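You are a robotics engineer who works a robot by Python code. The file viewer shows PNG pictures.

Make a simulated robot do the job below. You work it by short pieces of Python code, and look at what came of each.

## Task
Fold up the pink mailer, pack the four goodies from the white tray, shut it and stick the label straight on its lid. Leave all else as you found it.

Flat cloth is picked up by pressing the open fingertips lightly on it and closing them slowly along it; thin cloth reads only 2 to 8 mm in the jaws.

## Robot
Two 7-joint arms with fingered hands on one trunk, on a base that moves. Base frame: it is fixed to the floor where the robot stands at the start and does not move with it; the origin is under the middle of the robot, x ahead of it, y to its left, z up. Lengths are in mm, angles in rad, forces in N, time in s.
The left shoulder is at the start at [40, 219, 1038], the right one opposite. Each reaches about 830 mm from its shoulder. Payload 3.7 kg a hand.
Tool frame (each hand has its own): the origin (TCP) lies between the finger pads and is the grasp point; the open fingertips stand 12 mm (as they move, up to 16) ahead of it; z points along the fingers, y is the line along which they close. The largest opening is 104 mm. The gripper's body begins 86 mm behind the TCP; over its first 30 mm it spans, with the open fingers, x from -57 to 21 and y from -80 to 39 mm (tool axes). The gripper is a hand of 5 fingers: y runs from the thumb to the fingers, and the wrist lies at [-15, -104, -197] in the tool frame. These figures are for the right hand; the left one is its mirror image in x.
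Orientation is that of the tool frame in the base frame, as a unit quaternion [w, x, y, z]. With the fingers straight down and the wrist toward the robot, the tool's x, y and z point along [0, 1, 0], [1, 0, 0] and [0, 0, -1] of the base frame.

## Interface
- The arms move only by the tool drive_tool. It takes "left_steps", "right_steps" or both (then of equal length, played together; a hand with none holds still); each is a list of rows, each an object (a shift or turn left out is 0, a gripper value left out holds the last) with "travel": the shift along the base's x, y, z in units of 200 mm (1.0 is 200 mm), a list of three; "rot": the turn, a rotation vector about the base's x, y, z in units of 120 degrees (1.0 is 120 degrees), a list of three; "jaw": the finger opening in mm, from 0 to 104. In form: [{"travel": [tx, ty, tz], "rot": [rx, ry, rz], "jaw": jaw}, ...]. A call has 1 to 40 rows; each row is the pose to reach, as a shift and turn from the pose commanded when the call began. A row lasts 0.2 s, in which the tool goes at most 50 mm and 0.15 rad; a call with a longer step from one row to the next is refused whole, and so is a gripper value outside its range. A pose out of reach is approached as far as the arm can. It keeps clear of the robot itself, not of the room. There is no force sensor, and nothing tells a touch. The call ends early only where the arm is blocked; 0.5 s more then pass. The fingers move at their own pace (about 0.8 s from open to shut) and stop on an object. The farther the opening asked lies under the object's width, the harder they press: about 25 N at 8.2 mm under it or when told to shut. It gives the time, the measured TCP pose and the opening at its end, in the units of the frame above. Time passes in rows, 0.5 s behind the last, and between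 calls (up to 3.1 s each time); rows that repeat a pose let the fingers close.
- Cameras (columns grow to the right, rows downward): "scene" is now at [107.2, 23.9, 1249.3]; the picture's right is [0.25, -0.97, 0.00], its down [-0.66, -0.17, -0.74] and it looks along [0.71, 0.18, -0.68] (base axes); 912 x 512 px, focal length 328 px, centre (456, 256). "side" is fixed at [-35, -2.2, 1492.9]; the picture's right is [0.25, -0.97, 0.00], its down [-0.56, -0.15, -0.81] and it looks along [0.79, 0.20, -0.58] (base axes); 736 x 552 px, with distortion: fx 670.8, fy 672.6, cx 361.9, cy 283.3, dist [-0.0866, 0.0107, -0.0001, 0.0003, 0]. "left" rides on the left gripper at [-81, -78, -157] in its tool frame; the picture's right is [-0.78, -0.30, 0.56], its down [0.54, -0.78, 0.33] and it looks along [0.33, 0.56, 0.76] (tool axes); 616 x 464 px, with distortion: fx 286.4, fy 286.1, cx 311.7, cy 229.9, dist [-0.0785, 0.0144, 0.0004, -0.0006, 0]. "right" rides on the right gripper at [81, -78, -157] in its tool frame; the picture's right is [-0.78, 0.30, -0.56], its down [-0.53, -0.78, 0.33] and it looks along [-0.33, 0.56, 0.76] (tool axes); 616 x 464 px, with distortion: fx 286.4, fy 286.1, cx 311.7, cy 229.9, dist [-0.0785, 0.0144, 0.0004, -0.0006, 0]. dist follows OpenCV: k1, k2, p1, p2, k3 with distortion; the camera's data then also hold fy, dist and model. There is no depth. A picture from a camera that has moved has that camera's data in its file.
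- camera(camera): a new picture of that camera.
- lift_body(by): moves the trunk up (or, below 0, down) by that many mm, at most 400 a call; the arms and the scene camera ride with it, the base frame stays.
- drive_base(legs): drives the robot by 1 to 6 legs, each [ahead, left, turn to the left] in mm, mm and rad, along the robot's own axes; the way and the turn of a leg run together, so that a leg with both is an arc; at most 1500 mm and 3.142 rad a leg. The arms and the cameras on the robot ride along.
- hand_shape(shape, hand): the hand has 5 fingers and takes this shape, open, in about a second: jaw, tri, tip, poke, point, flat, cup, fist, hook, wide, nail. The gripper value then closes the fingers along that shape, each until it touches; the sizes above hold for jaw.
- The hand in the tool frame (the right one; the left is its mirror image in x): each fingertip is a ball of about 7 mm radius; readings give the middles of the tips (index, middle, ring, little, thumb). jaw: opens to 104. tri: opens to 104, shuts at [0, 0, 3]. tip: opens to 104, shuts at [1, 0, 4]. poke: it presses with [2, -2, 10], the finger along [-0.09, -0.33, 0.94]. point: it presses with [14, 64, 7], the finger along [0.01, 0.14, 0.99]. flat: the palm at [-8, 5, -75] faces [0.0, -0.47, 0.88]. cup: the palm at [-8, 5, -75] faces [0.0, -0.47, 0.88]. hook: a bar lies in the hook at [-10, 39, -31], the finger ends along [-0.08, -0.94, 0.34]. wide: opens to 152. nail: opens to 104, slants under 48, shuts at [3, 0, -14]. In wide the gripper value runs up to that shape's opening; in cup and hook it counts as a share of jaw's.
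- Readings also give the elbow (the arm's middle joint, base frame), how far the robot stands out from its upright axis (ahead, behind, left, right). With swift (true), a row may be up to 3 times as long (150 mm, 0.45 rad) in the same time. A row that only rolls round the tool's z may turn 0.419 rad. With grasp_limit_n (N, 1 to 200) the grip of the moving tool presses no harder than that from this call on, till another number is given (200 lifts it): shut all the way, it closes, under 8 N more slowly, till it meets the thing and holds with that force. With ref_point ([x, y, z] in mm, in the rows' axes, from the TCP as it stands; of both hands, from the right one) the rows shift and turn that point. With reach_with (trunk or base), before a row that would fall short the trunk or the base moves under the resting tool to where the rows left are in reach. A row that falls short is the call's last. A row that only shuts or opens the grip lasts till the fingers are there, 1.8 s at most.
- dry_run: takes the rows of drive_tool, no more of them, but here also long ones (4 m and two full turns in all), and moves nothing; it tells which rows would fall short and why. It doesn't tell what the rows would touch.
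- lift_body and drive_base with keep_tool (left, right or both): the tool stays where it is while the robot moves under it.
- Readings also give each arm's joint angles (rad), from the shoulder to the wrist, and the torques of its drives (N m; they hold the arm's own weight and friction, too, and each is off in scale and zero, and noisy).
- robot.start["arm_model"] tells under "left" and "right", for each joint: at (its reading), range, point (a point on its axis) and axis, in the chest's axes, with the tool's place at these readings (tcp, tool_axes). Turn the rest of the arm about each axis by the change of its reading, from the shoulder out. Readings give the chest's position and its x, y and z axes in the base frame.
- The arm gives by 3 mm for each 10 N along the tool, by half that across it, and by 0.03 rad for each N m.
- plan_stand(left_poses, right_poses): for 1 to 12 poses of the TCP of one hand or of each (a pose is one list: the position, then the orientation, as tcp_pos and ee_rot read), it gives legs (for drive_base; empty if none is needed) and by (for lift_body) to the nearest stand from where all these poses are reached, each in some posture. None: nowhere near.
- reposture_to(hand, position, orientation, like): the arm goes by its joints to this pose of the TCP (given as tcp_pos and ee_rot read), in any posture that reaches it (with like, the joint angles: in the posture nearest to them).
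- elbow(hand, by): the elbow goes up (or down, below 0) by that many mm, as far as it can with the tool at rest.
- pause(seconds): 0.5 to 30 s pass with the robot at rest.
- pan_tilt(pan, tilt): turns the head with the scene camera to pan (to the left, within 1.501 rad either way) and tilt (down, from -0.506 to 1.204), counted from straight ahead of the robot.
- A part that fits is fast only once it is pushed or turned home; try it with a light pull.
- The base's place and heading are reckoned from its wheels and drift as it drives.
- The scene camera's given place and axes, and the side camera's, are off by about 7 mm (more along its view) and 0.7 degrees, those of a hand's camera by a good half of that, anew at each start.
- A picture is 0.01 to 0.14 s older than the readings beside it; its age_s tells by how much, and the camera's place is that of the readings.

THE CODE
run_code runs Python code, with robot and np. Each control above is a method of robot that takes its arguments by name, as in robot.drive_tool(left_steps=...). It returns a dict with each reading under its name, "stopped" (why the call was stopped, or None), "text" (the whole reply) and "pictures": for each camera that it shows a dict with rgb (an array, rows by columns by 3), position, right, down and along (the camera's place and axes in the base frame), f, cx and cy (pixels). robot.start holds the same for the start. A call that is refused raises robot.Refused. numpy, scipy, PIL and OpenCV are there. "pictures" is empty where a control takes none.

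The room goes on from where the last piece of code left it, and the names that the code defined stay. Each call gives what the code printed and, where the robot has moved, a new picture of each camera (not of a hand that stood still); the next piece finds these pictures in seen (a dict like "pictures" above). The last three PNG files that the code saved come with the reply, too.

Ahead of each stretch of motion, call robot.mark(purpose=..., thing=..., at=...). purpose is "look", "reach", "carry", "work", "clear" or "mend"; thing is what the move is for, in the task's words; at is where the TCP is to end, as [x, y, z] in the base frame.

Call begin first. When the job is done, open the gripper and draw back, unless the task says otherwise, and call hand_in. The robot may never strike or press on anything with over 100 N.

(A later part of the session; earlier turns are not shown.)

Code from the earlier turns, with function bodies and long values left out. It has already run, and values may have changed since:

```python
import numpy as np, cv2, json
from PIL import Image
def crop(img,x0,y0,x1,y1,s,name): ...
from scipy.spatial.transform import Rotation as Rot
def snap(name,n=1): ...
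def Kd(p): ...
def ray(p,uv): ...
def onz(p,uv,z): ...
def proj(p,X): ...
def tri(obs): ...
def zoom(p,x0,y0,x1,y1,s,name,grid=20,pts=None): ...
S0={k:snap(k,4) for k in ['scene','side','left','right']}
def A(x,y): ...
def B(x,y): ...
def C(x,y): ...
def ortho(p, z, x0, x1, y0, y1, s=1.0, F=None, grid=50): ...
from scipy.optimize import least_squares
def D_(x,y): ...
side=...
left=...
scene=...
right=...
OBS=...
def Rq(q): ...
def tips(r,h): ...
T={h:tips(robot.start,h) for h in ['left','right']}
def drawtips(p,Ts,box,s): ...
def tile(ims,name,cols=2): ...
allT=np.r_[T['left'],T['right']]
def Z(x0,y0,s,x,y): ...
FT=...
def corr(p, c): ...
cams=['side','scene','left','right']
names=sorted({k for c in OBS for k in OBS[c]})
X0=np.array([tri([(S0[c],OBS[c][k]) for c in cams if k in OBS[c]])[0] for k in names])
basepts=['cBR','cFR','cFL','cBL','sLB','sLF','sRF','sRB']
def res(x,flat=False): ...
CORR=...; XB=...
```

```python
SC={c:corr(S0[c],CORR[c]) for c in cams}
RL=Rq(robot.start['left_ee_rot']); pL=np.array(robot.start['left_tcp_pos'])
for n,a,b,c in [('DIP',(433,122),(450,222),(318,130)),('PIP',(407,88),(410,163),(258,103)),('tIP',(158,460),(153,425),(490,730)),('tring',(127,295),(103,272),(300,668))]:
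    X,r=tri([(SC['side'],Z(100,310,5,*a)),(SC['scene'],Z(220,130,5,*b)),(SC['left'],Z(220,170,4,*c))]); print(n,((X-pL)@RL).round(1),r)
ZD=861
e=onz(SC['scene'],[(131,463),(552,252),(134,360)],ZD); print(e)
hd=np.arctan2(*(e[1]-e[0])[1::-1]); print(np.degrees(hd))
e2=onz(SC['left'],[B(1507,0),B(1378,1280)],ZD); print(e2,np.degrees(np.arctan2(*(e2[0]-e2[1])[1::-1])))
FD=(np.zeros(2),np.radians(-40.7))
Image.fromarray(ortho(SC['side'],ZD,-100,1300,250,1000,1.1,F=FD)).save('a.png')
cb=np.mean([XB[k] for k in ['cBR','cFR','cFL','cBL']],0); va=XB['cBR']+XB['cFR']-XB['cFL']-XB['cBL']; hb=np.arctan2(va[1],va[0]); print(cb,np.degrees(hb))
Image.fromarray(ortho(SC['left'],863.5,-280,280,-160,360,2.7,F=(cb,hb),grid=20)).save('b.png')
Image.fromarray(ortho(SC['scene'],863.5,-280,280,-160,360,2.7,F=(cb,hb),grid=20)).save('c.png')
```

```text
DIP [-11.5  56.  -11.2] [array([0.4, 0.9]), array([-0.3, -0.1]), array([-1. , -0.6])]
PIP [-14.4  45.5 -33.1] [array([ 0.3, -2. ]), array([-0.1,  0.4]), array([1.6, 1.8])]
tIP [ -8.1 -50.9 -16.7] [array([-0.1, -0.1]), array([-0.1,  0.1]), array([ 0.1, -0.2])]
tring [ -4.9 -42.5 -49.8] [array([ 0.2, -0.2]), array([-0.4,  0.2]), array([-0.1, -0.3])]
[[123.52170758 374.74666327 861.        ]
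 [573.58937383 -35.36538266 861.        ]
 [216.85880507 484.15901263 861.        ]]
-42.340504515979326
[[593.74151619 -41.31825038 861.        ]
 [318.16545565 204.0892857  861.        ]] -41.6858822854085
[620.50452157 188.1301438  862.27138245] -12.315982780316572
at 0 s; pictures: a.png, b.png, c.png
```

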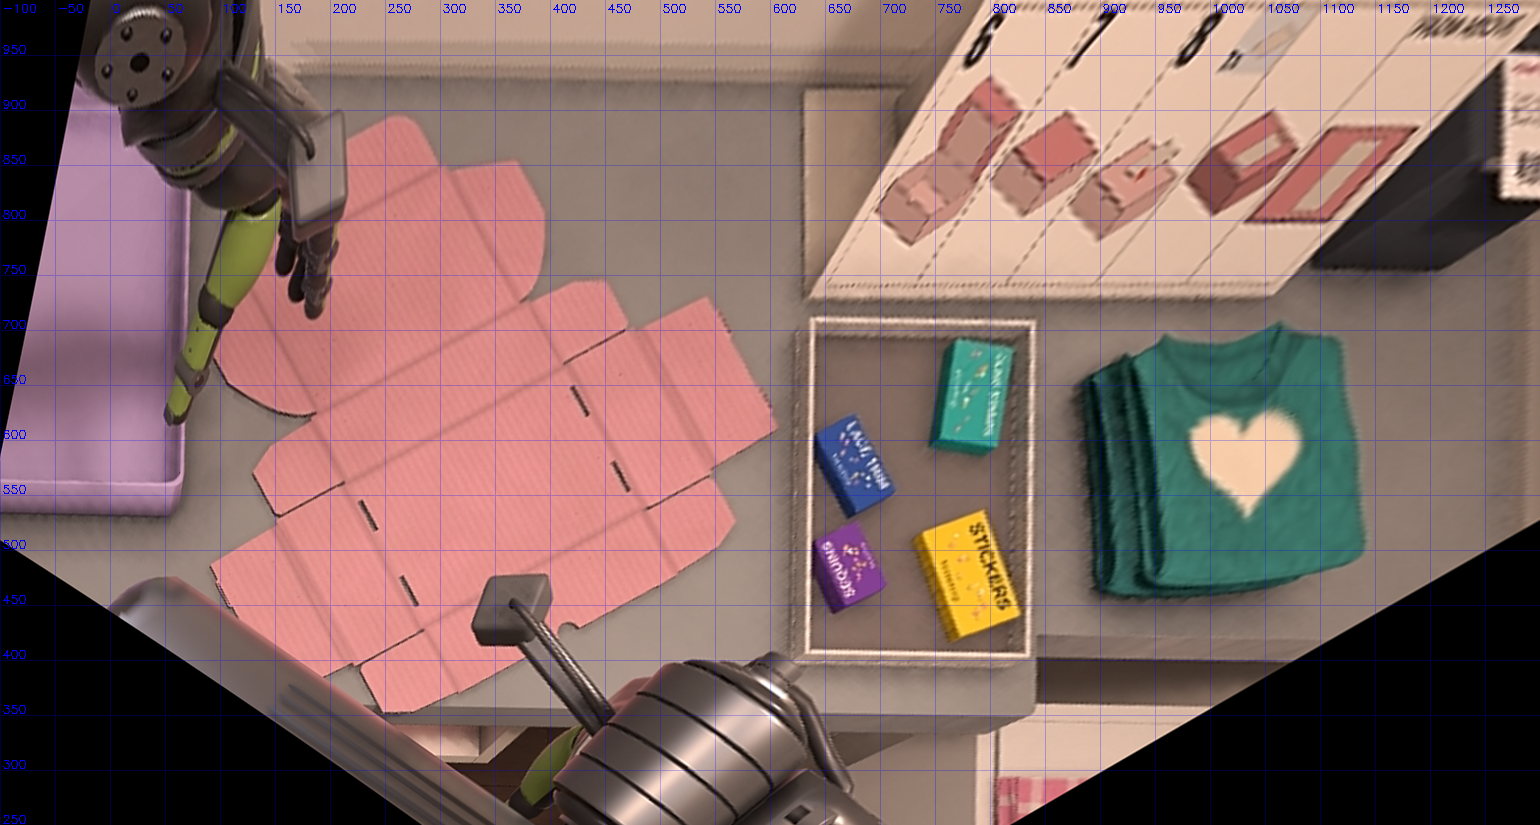

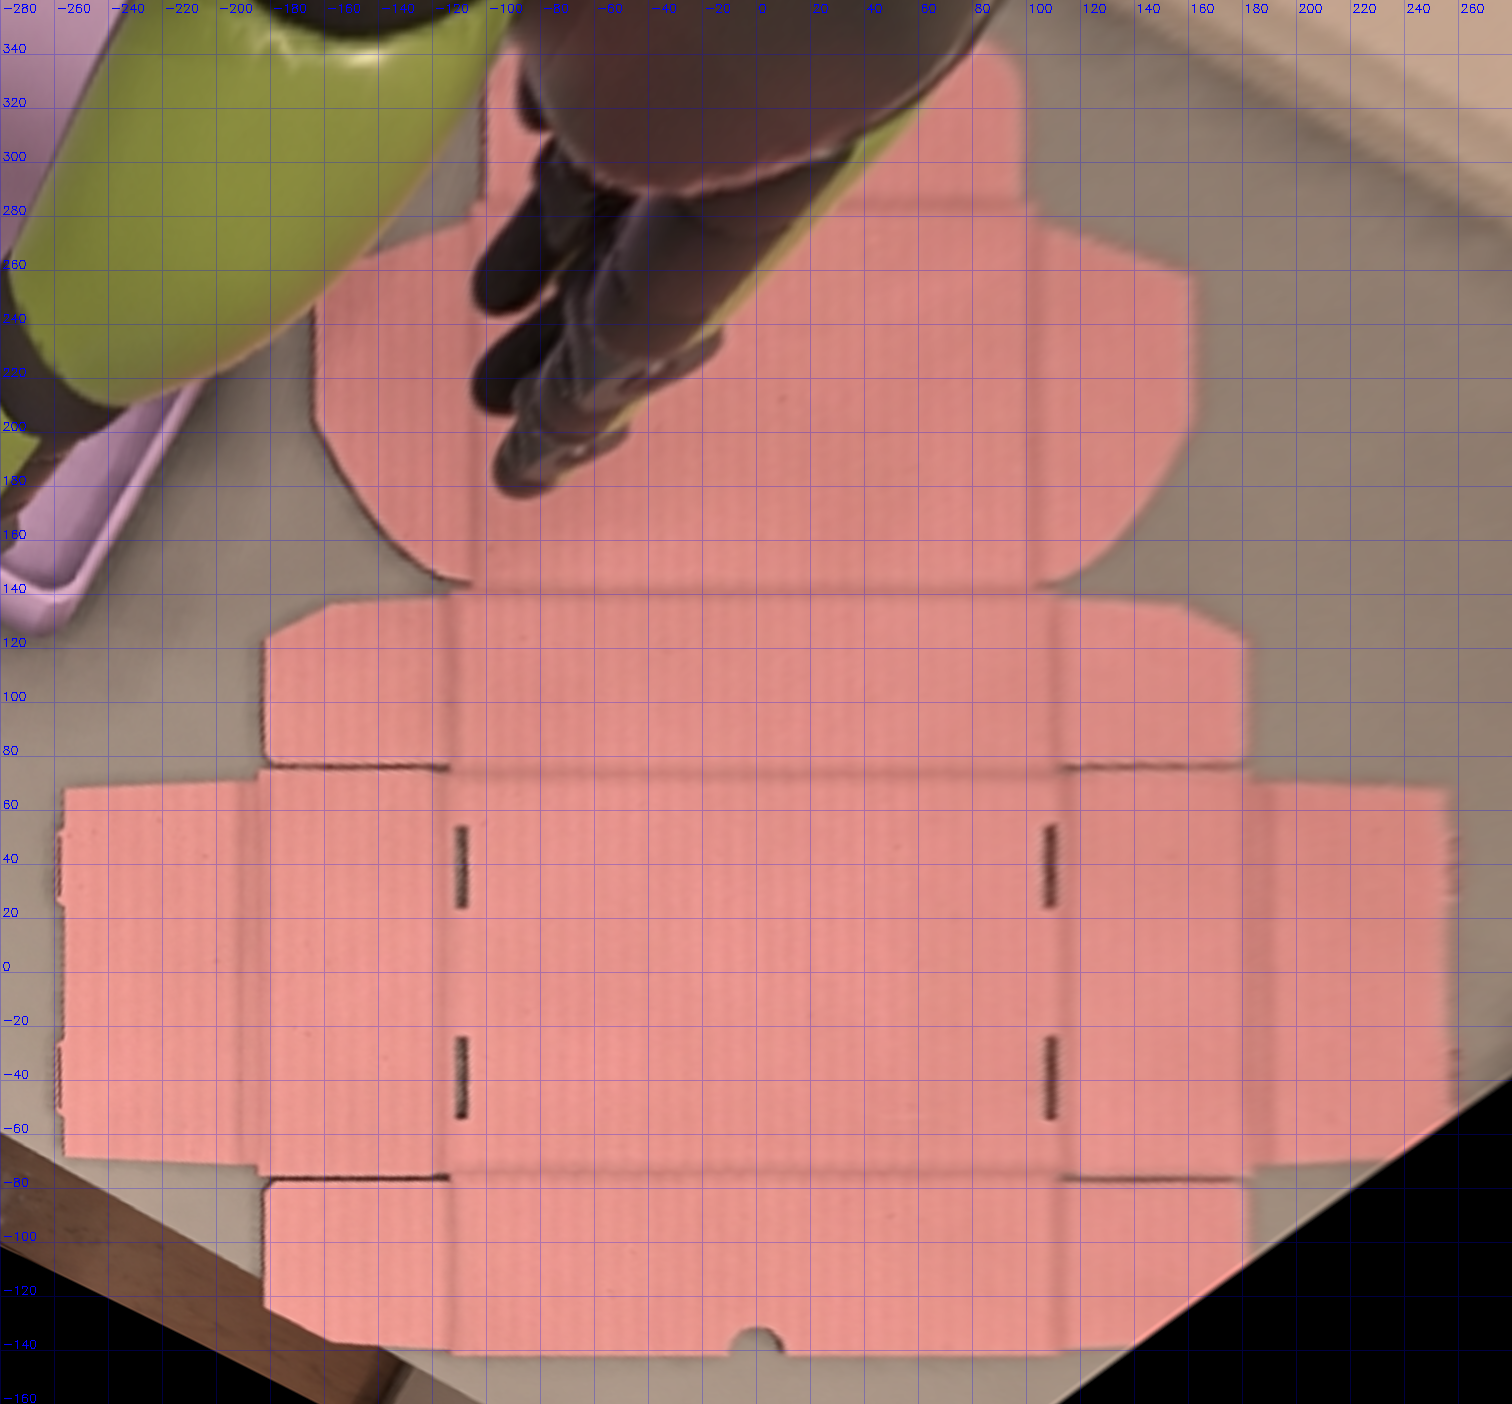

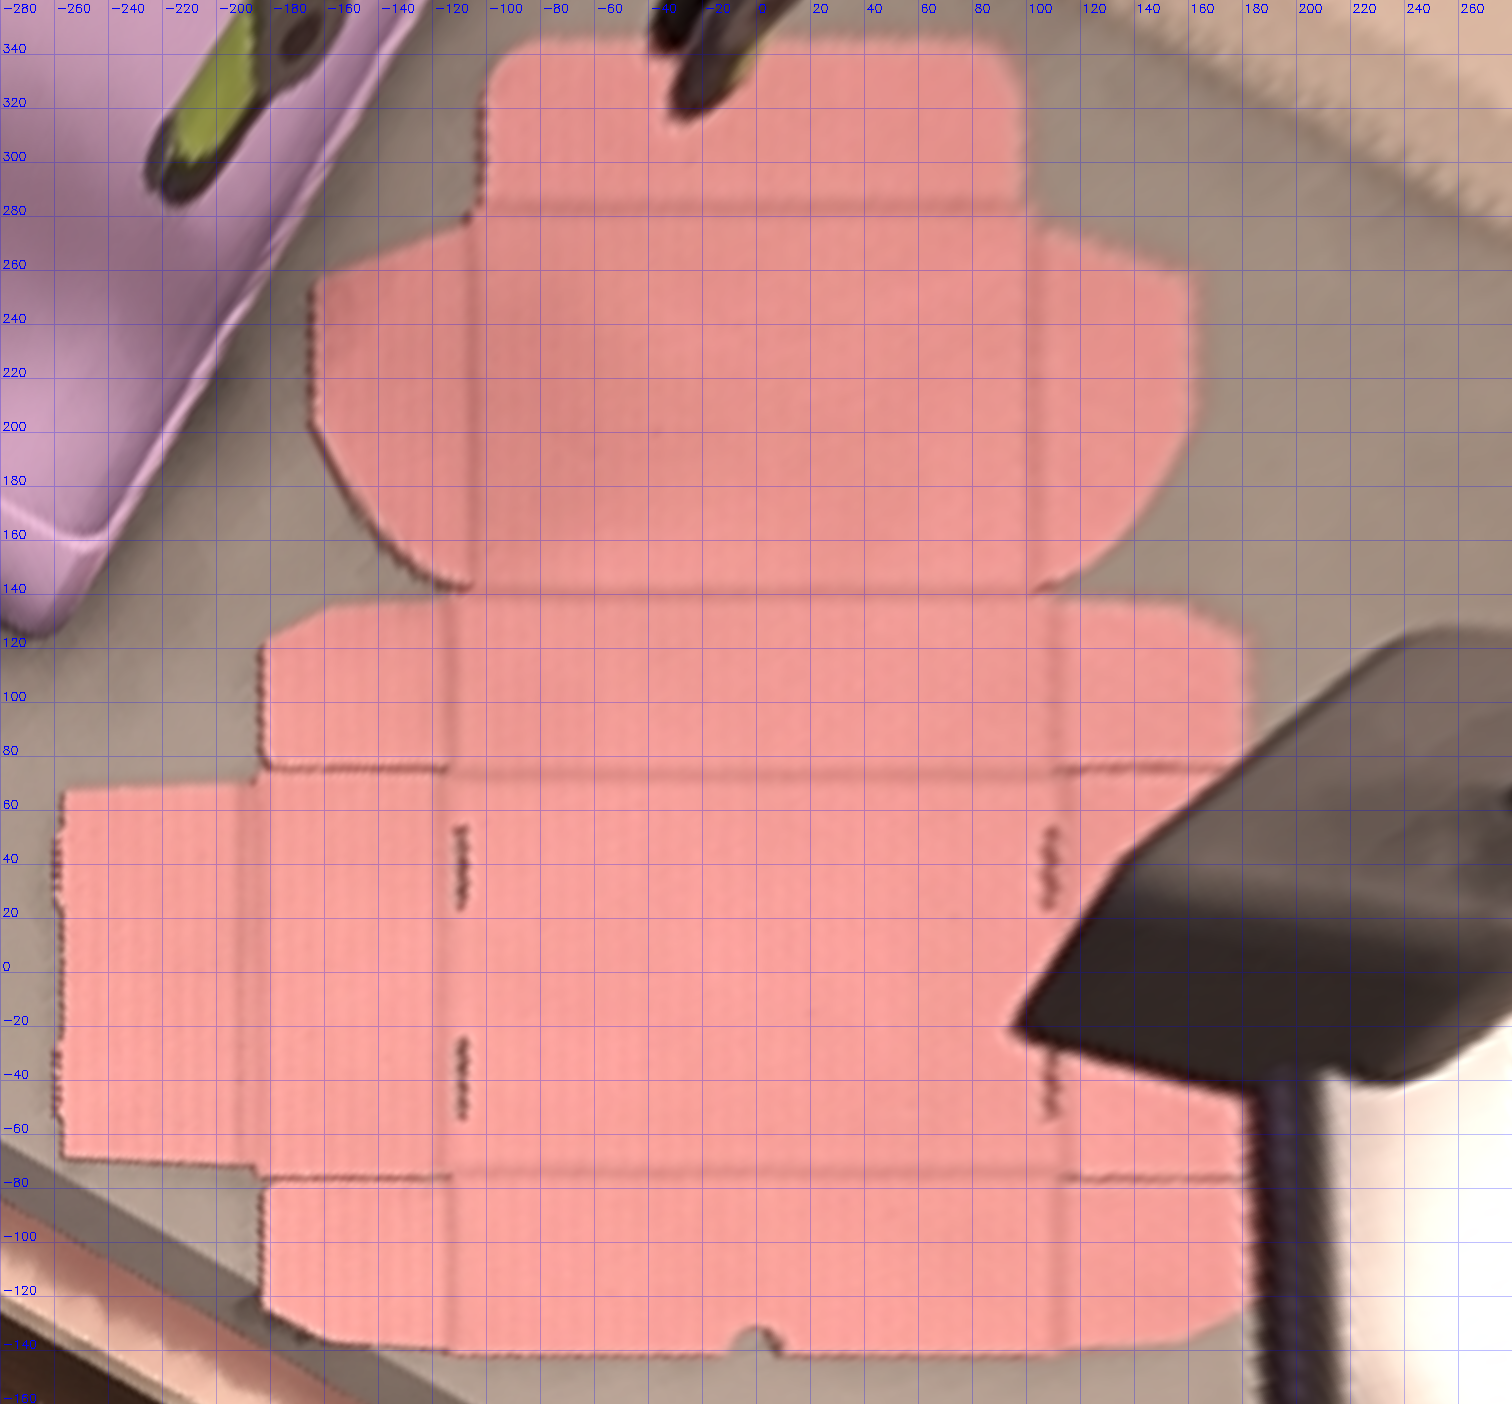

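```python
robot.mark(purpose='look',thing='floor beside the desk',at=robot.start['right_tcp_pos'])
r=robot.pan_tilt(pan=-1.45,tilt=0.95)
p=snap('scene',2); Sfloor=p
Image.fromarray(ortho(p,0,-1000,1200,-1300,400,.6,F=(np.zeros(2),np.radians(-41.7)),grid=100)).save('a.png')
```

```text
at 2 s; pictures: scene, side, a.png
```

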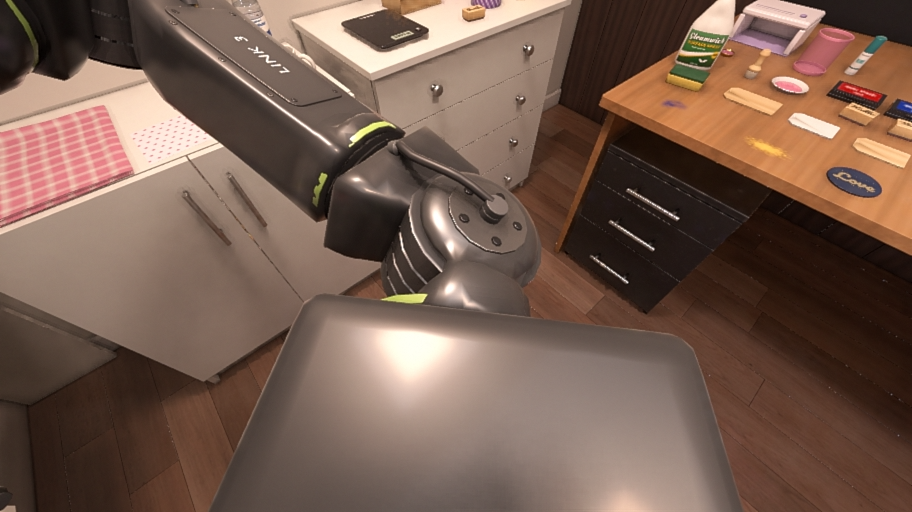

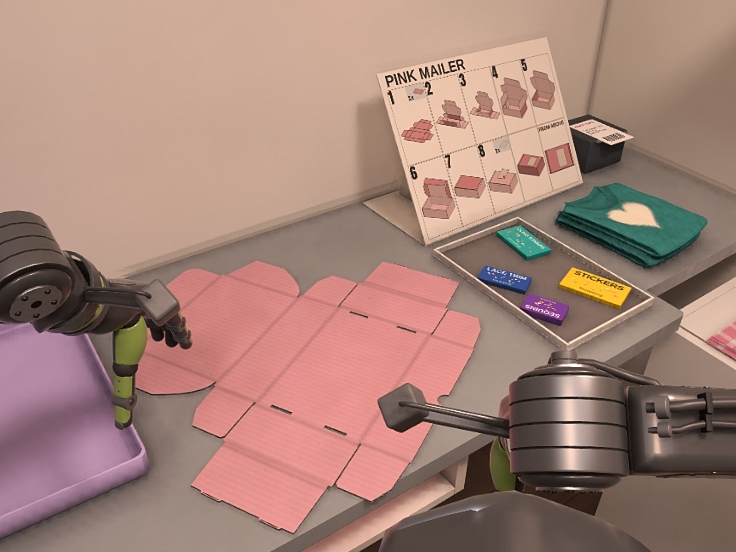

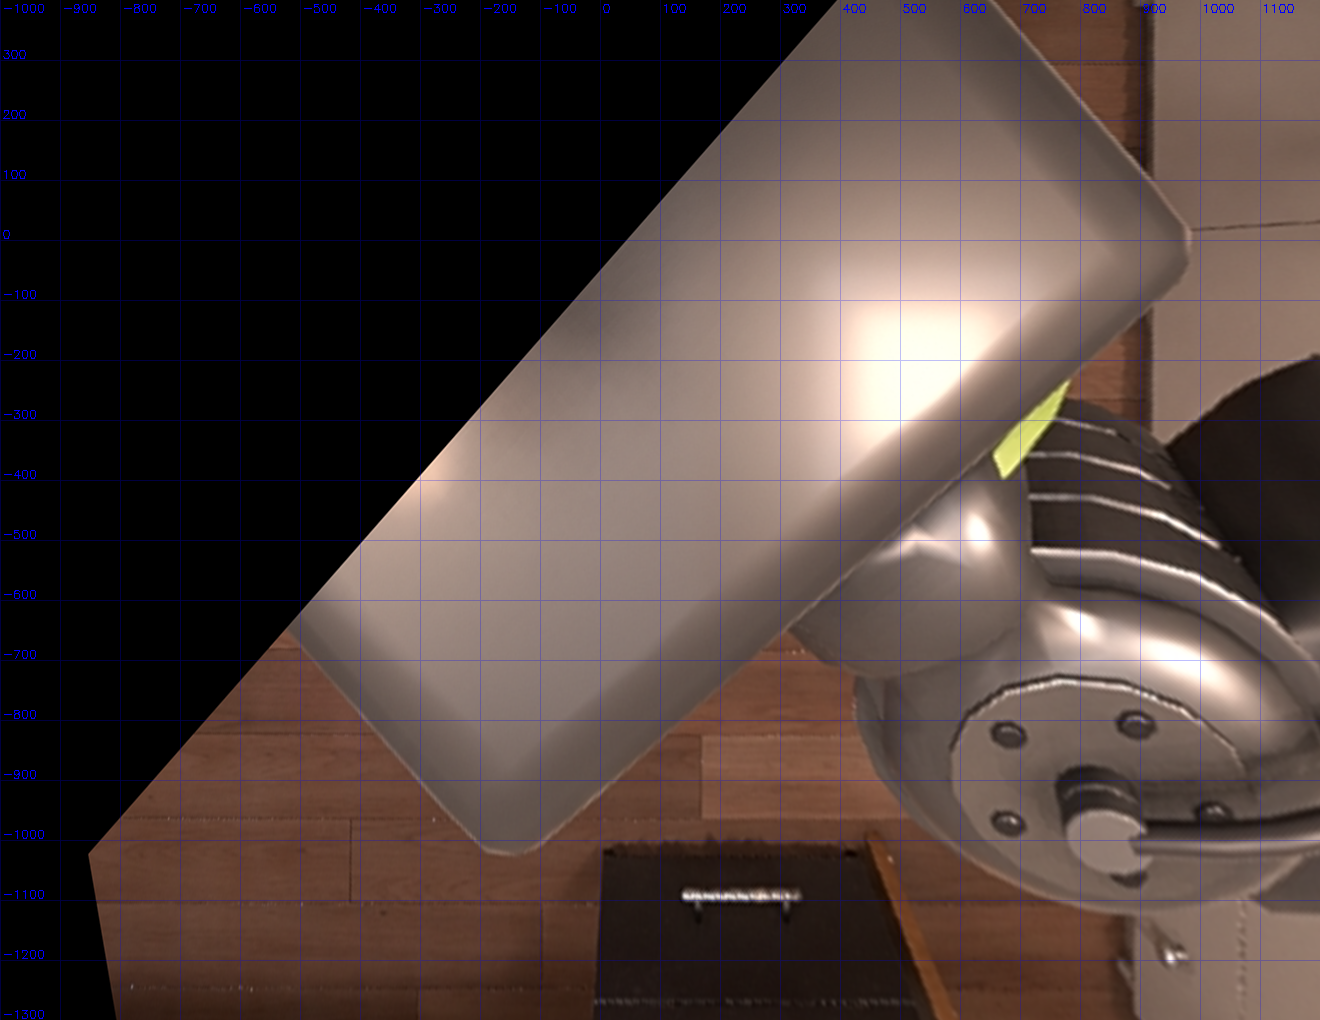

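```python
AM=robot.start['arm_model']
def rv(v): return Rot.from_rotvec(v).as_matrix()
def _rod(a,t):
    K=np.array([[0,-a[2],a[1]],[a[2],0,-a[0]],[-a[1],a[0],0]]); return np.eye(3)+np.sin(t)*K+(1-np.cos(t))*K@K
_M={h:dict(at=np.array(AM[h]['at']),rg=np.array(AM[h]['range']),pt=np.array(AM[h]['point']),ax=np.array(AM[h]['axis'])/np.linalg.norm(AM[h]['axis'],axis=1)[:,None],tcp=np.array(AM[h]['tcp']),R=Rot.from_matrix(np.array(AM[h]['tool_axes']).T).as_matrix()) for h in AM}
def fk(h,q):
    m=_M[h]; R=np.eye(3); t=np.zeros(3); pts=[];axs=[]
    for i in range(7):
        pts.append(R@m['pt'][i]+t); axs.append(R@m['ax'][i])
        Ri=_rod(m['ax'][i],q[i]-m['at'][i]); t=t+R@(m['pt'][i]-Ri@m['pt'][i]); R=R@Ri
    return R@m['tcp']+t,R@m['R'],np.array(pts),np.array(axs)
def ik(h,p,R,q0,it=60,center=0.15):
    m=_M[h]; q=np.array(q0,float); lo,hi=m['rg'].T; mid=(lo+hi)/2; half=(hi-lo)/2
    for k in range(it):
        pp,RR,pts,axs=fk(h,q)
        e=np.r_[(p-pp)/300,Rot.from_matrix(R@RR.T).as_rotvec()]
        J=np.r_[np.cross(axs,pp-pts).T/300,axs.T]
        Jp=J.T@np.linalg.inv(J@J.T+1e-3*np.eye(6))
        g=-((q-mid)/half)**5*center if k<it-10 else np.zeros(7)
        dq=Jp@e+(np.eye(7)-np.linalg.pinv(J)@J)@g
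        n=np.abs(dq).max(); dq*=min(1,.3/max(n,1e-9))
        q=np.clip(q+dq,lo+.02,hi-.02)
        if n<1e-4: break
    pp,RR,pts,axs=fk(h,q)
    return q,np.linalg.norm(p-pp),np.linalg.norm(Rot.from_matrix(R@RR.T).as_rotvec()),np.minimum(q-lo,hi-q).min(),pts
ea,eb,ez=np.eye(3)
def Rz(d): return rv(ez*np.radians(d))
def Ra(d): return rv(ea*np.radians(d))
def Rb(d): return rv(eb*np.radians(d))
def Ryz(y,z):
    z=np.array(z,float);z/=np.linalg.norm(z);y=np.array(y,float);y=y-z*(y@z);y/=np.linalg.norm(y)
    return np.array([np.cross(y,z),y,z]).T
R0=Ryz(eb,-ez)
W2R=Rz(-90)  # box axes -> robot axes
def test(h,p,R,dist,zc,q0=None,lat=0):
    pr=W2R@(np.array(p)+[-lat,dist,863-zc]); 
    if q0 is None: q0=[.3,.9,0,1.8,1.2,-.8,.5] if h=='left' else [.3,.9,0,1.8,1.2,-.8,.5]
    best=None
    for s in ([q0] if len(np.shape(q0))==1 else q0):
        o=ik(h,pr,W2R@R,s,it=80)
        if best is None or (o[1]+300*o[2]-o[3])<(best[1]+300*best[2]-best[3]): best=o
    return best
qs={h:robot.start[h+'_joint angles'] for h in ['left','right']}
keys=[('left','slide',[-30,110,10],Rz(-10)@R0),('right','slide',[190,230,10],Rz(60)@R0),('left','hold',[-60,-30,10],Rz(-40)@R0),('left','tilt',[-60,-30,12],Ra(25)@Rz(-40)@R0),('left','hold90',[-50,0,10],Rz(-90)@R0)]
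for th in (25,60,90,120):
    c=np.array([112,74,0])+Ra(th)@[0,121,0]+([0,-10,47] if th==25 else [0,0,0])
    keys.append(('right','lid%d'%th,c,Ra(th)@Ryz(-ez,-ea)))
keys+=[('right','front under',[60,-120,-10],Rz(45)@Ra(60)@R0),('right','side under',[230,-60,-10],Rz(30)@Ra(60)@R0),('right','pinch',[110,-15,30],Rz(90)@R0),('right','ear',[170,90,30],Rb(40)@Rz(90)@R0),('right','tray',[440,200,20],Rz(0)@R0)]
for dist,zc in [(450,1100),(450,1180),(500,1150)]:
    print('--',dist,zc)
    for h,n,p,R in keys:
        o=test(h,p,R,dist,zc,[qs[h],qs['left']*np.array([1,1,1,1,1,1,1])])
        print(h,n,'err %.0f %.2f margin %.2f'%o[1:4],o[0].round(2),'elbow',o[4][3].round(0),'wrist',o[4][5].round(0))
```

```text
-- 450 1100
left slide err 132 0.26 margin 0.02 [-1.13  2.55  1.04  1.7   1.13 -0.89  1.42] elbow [290. 381. 108.] wrist [467. 162.  26.]
right slide err 0 0.00 margin 0.37 [ 1.42  0.28 -1.02  0.4   1.59 -1.28 -1.05] elbow [ 347. -291.  -36.] wrist [ 641. -288.  -30.]
left hold err 2 0.01 margin 0.02 [-1.06  2.55  0.87  2.17  1.   -0.62  1.2 ] elbow [283. 383. 121.] wrist [350. 140. -29.]
left tilt err 21 0.05 margin 0.02 [-1.13  2.55  0.79  2.41  0.17 -1.05  1.7 ] elbow [290. 384. 103.] wrist [277. 146. -68.]
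left hold90 err 36 0.08 margin 0.02 [-1.13  2.55  0.92  1.71  2.47 -0.63 -0.98] elbow [290. 382. 106.] wrist [467. 177.  -7.]
right lid25 err 0 0.00 margin 0.79 [ 1.1   0.59 -0.8   1.13  1.8  -1.22  1.62] elbow [ 288. -384. -111.] wrist [ 566. -309.  -51.]
right lid60 err 0 0.00 margin 0.97 [ 0.81  0.75 -0.69  1.54  1.76 -0.75  1.23] elbow [ 225. -426. -155.] wrist [ 487. -309.  -93.]
right lid90 err 0 0.00 margin 0.72 [ 1.34  1.07 -1.7   1.8   0.88  0.34  2.05] elbow [ 205. -489.  -42.] wrist [ 420. -309. -131.]
right lid120 err 0 0.00 margin 0.68 [ 0.61  1.03 -1.    1.83  0.52  0.55  1.7 ] elbow [ 151. -483. -140.] wrist [ 381. -309. -197.]
right front under err 0 0.00 margin 0.19 [-0.38  0.73 -0.45  2.33  0.17  0.09  0.24] elbow [ -34. -426. -231.] wrist [ 183. -228. -239.]
right side under err 0 0.00 margin 0.34 [-0.56  1.18 -0.21  2.17  1.12  0.54 -0.31] elbow [ -10. -513. -115.] wrist [ 204. -354. -239.]
right pinch err 0 0.00 margin 0.71 [ 1.29  0.81 -1.22  1.8   1.79 -1.23 -0.66] elbow [ 265. -437.  -59.] wrist [ 450. -215.  -10.]
right ear err 0 0.00 margin 0.44 [ 0.88  0.55 -0.46  1.02  2.05 -1.56 -1.38] elbow [ 264. -378. -161.] wrist [ 555. -377. -123.]
right tray err 0 0.00 margin 0.94 [ 1.37  0.88 -1.24  0.97  1.32 -1.    0.07] elbow [ 252. -454.  -36.] wrist [ 545. -455.  -20.]
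-- 450 1180
left slide err 186 0.36 margin 0.02 [-1.13  2.55  0.89  1.71  0.91 -0.78  1.67] elbow [290. 383. 105.] wrist [468. 183. -16.]
right slide err 3 0.00 margin 0.04 [ 1.37  0.14 -0.93  0.07  1.57 -1.18 -1.31] elbow [ 352. -248.  -52.] wrist [ 637. -287. -110.]
left hold err 60 0.13 margin 0.02 [-1.13  2.55  0.74  2.11  0.58 -0.57  1.54] elbow [290. 385. 103.] wrist [361. 165. -78.]
left tilt err 119 0.25 margin 0.02 [-1.13  2.55  0.62  2.33 -0.11 -1.15  1.91] elbow [290. 386. 101.] wrist [ 294.  173. -101.]
left hold90 err 100 0.20 margin 0.02 [-1.13  2.55  0.79  1.69  2.59 -0.45 -1.17] elbow [290. 384. 104.] wrist [472. 203. -39.]
right lid25 err 0 0.00 margin 0.84 [ 0.97  0.53 -0.75  1.04  1.76 -1.17  1.46] elbow [ 279. -368. -147.] wrist [ 566. -309. -131.]
right lid60 err 0 0.00 margin 1.04 [ 0.64  0.64 -0.58  1.43  1.77 -0.76  1.  ] elbow [ 209. -400. -200.] wrist [ 486. -309. -173.]
right lid90 err 0 0.00 margin 0.86 [ 1.1   0.99 -1.62  1.65  0.82  0.45  1.97] elbow [ 210. -474.  -88.] wrist [ 420. -309. -211.]
right lid120 err 0 0.00 margin 0.89 [ 0.43  0.87 -0.9   1.63  0.28  0.68  1.77] elbow [ 140. -453. -191.] wrist [ 381. -309. -277.]
right front under err 0 0.00 margin 0.46 [-0.36  0.68 -0.54  2.06  0.13  0.32  0.2 ] elbow [ -34. -411. -244.] wrist [ 183. -228. -319.]
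right side under err 0 0.00 margin 0.59 [-0.38  1.03 -0.45  1.92  0.82  0.62 -0.13] elbow [  -8. -487. -166.] wrist [ 204. -355. -319.]
right pinch err 0 0.00 margin 0.76 [ 1.13  0.8  -1.27  1.76  1.7  -1.11 -0.76] elbow [ 255. -434.  -94.] wrist [ 450. -215.  -90.]
right ear err 0 0.00 margin 0.42 [ 0.83  0.48 -0.46  0.82  1.99 -1.59 -1.6 ] elbow [ 263. -357. -179.] wrist [ 555. -377. -203.]
right tray err 0 0.00 margin 0.87 [ 1.23  0.84 -1.24  0.9   1.33 -0.84  0.04] elbow [ 254. -445.  -70.] wrist [ 545. -455. -100.]
-- 500 1150
left slide err 199 0.37 margin 0.02 [-1.13  2.55  0.93  1.54  1.11 -0.73  1.42] elbow [290. 382. 106.] wrist [506. 205.  15.]
right slide err 53 0.01 margin 0.32 [ 1.37  0.25 -1.22  0.35  1.81 -1.15 -1.12] elbow [ 346. -282.  -55.] wrist [ 638. -278.  -86.]
left hold err 49 0.10 margin 0.02 [-1.13  2.55  0.81  1.95  0.94 -0.49  1.17] elbow [290. 384. 104.] wrist [407. 165. -54.]
left tilt err 79 0.16 margin 0.02 [-1.13  2.55  0.69  2.19  0.01 -0.93  1.82] elbow [290. 385. 102.] wrist [336. 167. -89.]
left hold90 err 114 0.22 margin 0.02 [-1.13  2.55  0.85  1.5   2.67 -0.63 -1.24] elbow [290. 383. 104.] wrist [514. 227.  -3.]
right lid25 err 0 0.00 margin 0.60 [ 1.16  0.36 -0.71  0.64  1.72 -1.28  1.32] elbow [ 323. -319. -105.] wrist [ 616. -309. -101.]
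right lid60 err 0 0.00 margin 0.93 [ 0.8   0.52 -0.56  1.21  1.74 -0.88  0.97] elbow [ 252. -370. -183.] wrist [ 536. -309. -143.]
right lid90 err 0 0.00 margin 0.82 [ 1.29  0.89 -1.74  1.49  0.78  0.48  2.14] elbow [ 244. -455.  -63.] wrist [ 470. -309. -181.]
right lid120 err 0 0.00 margin 1.00 [ 0.74  0.88 -1.17  1.51  0.49  0.71  1.73] elbow [ 192. -453. -155.] wrist [ 431. -309. -247.]
right front under err 0 0.00 margin 0.45 [-0.22  0.64 -0.49  2.06 -0.19  0.21  0.61] elbow [  -1. -402. -257.] wrist [ 233. -228. -289.]
right side under err 0 0.00 margin 0.60 [-0.28  0.94 -0.32  1.91  0.65  0.41  0.09] elbow [   4. -472. -191.] wrist [ 254. -355. -289.]
right pinch err 0 0.00 margin 0.79 [ 1.2   0.69 -1.22  1.55  1.75 -1.22 -0.84] elbow [ 281. -408.  -85.] wrist [ 500. -215.  -60.]
right ear err 0 0.00 margin 0.10 [ 1.21  0.28 -0.4   0.13  1.78 -1.74 -1.85] elbow [ 333. -302.  -90.] wrist [ 605. -377. -173.]
right tray err 0 0.00 margin 0.32 [ 1.37  0.55 -1.14  0.35  1.38 -0.89 -0.29] elbow [ 315. -371.  -48.] wrist [ 595. -455.  -70.]
at 2 s; pictures: none, as the robot has not moved
```

```python
robot.mark(purpose='reach',thing='pink mailer',at=[475,-12,1105])
robot.pan_tilt(pan=0.0,tilt=0.95)
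r=robot.lift_body(by=110)
r=robot.drive_base(legs=[[92,-331,0.843]])
print(r['text'])
```

```text
t: 9.1
left_tcp_pos: [231.5, 258.7, 1132.4]
left_ee_rot: [0.0, 0.359, 0.933, -0.001]
left_finger_gap: 103.6
left_shape: jaw
left_fingertips: [[-6.0, 57.7, 3.5], [10.5, 58.9, 3.5], [27.3, 59.8, -0.4], [43.3, 56.9, -18.7], [0.3, -58.7, 2.1]]
left_joint angles: [0.005, 1.927, 0.48, 2.142, 1.716, -1.26, 0.74]
left_joint torques: [5.71, 7.99, 4.71, -4.05, -0.63, 0.47, 0.01]
left_elbow: [-132.0, 135.3, 1267.8]
right_tcp_pos: [477.1, -4.9, 1105.3]
right_ee_rot: [0.0, 0.358, 0.934, -0.001]
right_finger_gap: 103.8
right_shape: jaw
right_fingertips: [[5.8, 57.7, 3.2], [-11.7, 59.0, 4.0], [-27.7, 59.5, 0.1], [-42.9, 56.8, -19.3], [0.3, -59.7, 2.4]]
right_joint angles: [1.993, 0.44, -1.368, 2.199, 1.468, -1.773, 1.728]
right_joint torques: [13.44, -0.74, 2.74, -1.95, -1.1, 0.18, 0.09]
right_elbow: [669.3, -249.1, 1273.2]
trunk travel left (down, up): [-385.0, 86.0]
robot x, y, heading: [212.7, -250.3, 0.84]
stands out: [467.0, 354.0, 591.0, 399.0]
chest position: [211.8, -247.9, 1147.6]
chest axes: [[0.6697, 0.7426, -0.0012], [-0.7426, 0.6697, -0.0008], [0.0001, 0.0014, 1.0]]
head pan, tilt: [0.002, 0.948]
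at 9 s; pictures: scene, right, left, side
```

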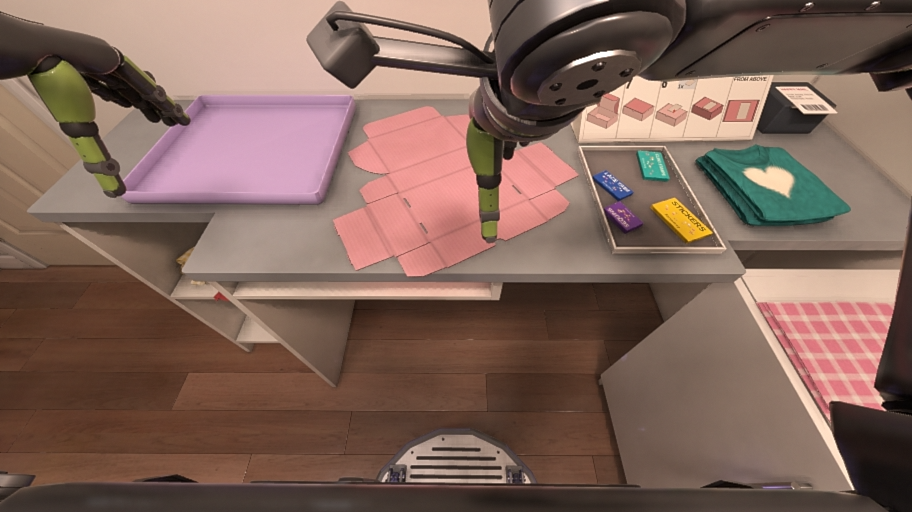

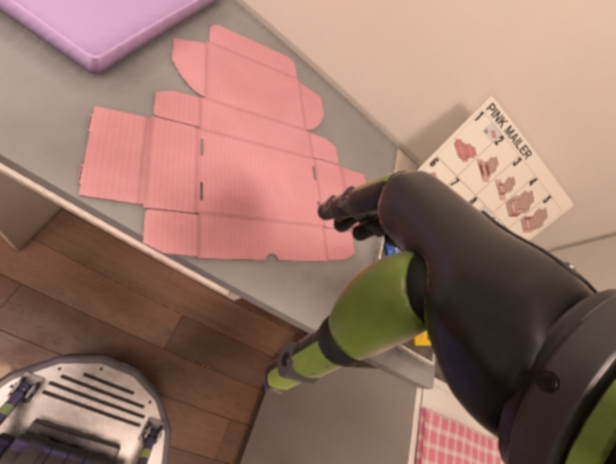

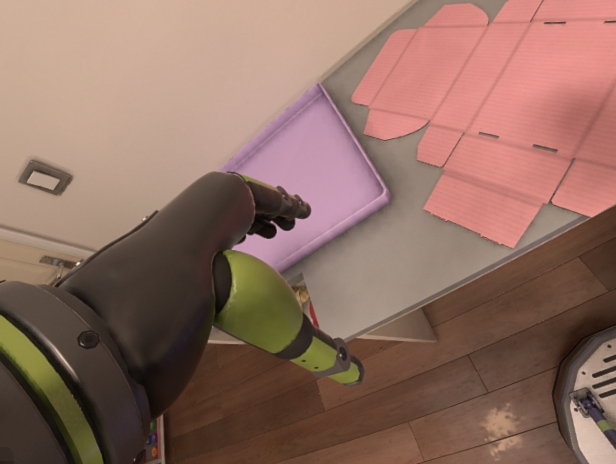

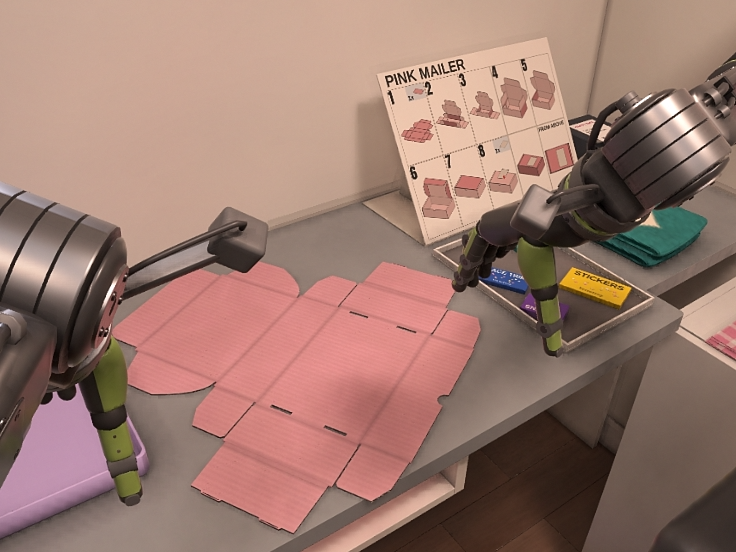

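```python
r1=r
S1={k:snap(k,3) for k in cams}
half=[(12,-142),(112.5,-142),(112.5,-140.5),(158,-137),(182,-124),(182,-80),(184.5,-75.5),(184.5,-72),(256.5,-68),(256.5,68),(184.5,72),(184.5,75.5),(182,80),(182,124),(158,137),(112.5,139.5),(105,141),(112,143),(125,149),(140,165),(152,183),(163.5,203),(163.5,258),(105,277),(100,286),(100,328),(95,341),(83,346),(0,346)]
segs=[(0,1),(2,3),(3,4),(4,5),(7,8),(8,9),(9,10),(12,13),(13,14),(14,15),(21,22),(22,23),(24,25),(27,28)]
EP=[];EN=[];EI=[]
for sg in (1,-1):
    for si,(i,j) in enumerate(segs):
        a=np.array(half[i],float);b=np.array(half[j],float);L=np.linalg.norm(b-a);t=(b-a)/L;n=np.array([t[1],-t[0]])
        for s in np.arange(6,L-5,6):
            q=a+t*s
            if (i,j)==(8,9) and 20<abs(q[1])<58: continue
            EP.append([q[0]*sg,q[1]]);EN.append([n[0]*sg,n[1]]);EI.append(si)
EP=np.array(EP);EN=np.array(EN);EI=np.array(EI)
from scipy.ndimage import map_coordinates
def pinkness(img):
    f=img.astype(np.float32); return f[...,0]-f[...,1]
def find_edges(p,X,Xn,rng=5):
    uv=proj(p,X); 
    pk=pinkness(p['rgb']); H,W=pk.shape
    t=proj(p,X+np.cross(ez,Xn))-uv; t/=np.linalg.norm(t,axis=1)[:,None]; n=np.c_[t[:,1],-t[:,0]]
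    n*=np.sign(((proj(p,X+Xn)-uv)*n).sum(1))[:,None]
    ss=np.arange(-rng-3,rng+3.01,.25); out=[]
    for k in range(len(X)):
        if not(9<uv[k,0]<W-9 and 9<uv[k,1]<H-9): continue
        q=uv[k]+ss[:,None]*n[k]; v=map_coordinates(pk,[q[:,1],q[:,0]],order=1)
        a=v[:6].mean();b=v[-6:].mean()
        if a<65 or b>a-40 or b<0: continue
        m=(a+b)/2; c=np.where((v[:-1]>=m)&(v[1:]<m))[0]
        if len(c)!=1: continue
        c=c[0]; s=ss[c]+.25*(v[c]-m)/(v[c]-v[c+1]); out.append((k,*(uv[k]+s*n[k]),*n[k]))
    return np.array(out)
def blankX(x,P2):  # x: cx,cy,z,heading,scale
    return np.c_[P2*x[4],np.zeros(len(P2))]@rv(ez*x[3]).T+x[:3]
def moved(p,o):
    q=dict(p); R=rv(ez*o[2]); c=np.array([212.,-250,0])
    q['position']=R@(p['position']-c)+c+[o[0],o[1],0]
    for k in ('right','down','along'): q[k]=R@p[k]
    return q
T1={h:tips(r1,h) for h in ['left','right']}
allT=np.r_[T1['left'],T1['right']]
SC1={c:corr(S1[c],CORR[c]) for c in cams}
tile([drawtips(SC1['side'],allT,(440,240,580,370),5),drawtips(SC1['side'],allT,(60,400,200,530),5),drawtips(SC1['scene'],allT,(70,80,210,210),5),drawtips(SC1['scene'],allT,(430,130,570,260),5)],'a.png',2)
xb=np.r_[cb[:2],863.5,hb,1.]
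ims=[]
for c in ['scene','left','right']:
    im=cv2.resize(S1[c]['rgb'],None,fx=2,fy=2)
    for u,v in proj(SC1[c],blankX(xb,EP)): cv2.circle(im,(int(2*u+1),int(2*v+1)),1,(0,0,255),-1)
    ims.append(im)
tile([ims[0][150:600,600:1250],ims[1][0:550,650:],ims[2][0:560,100:800]],'b.png',2)
```

```text
at 9 s; pictures: a.png, b.png
```

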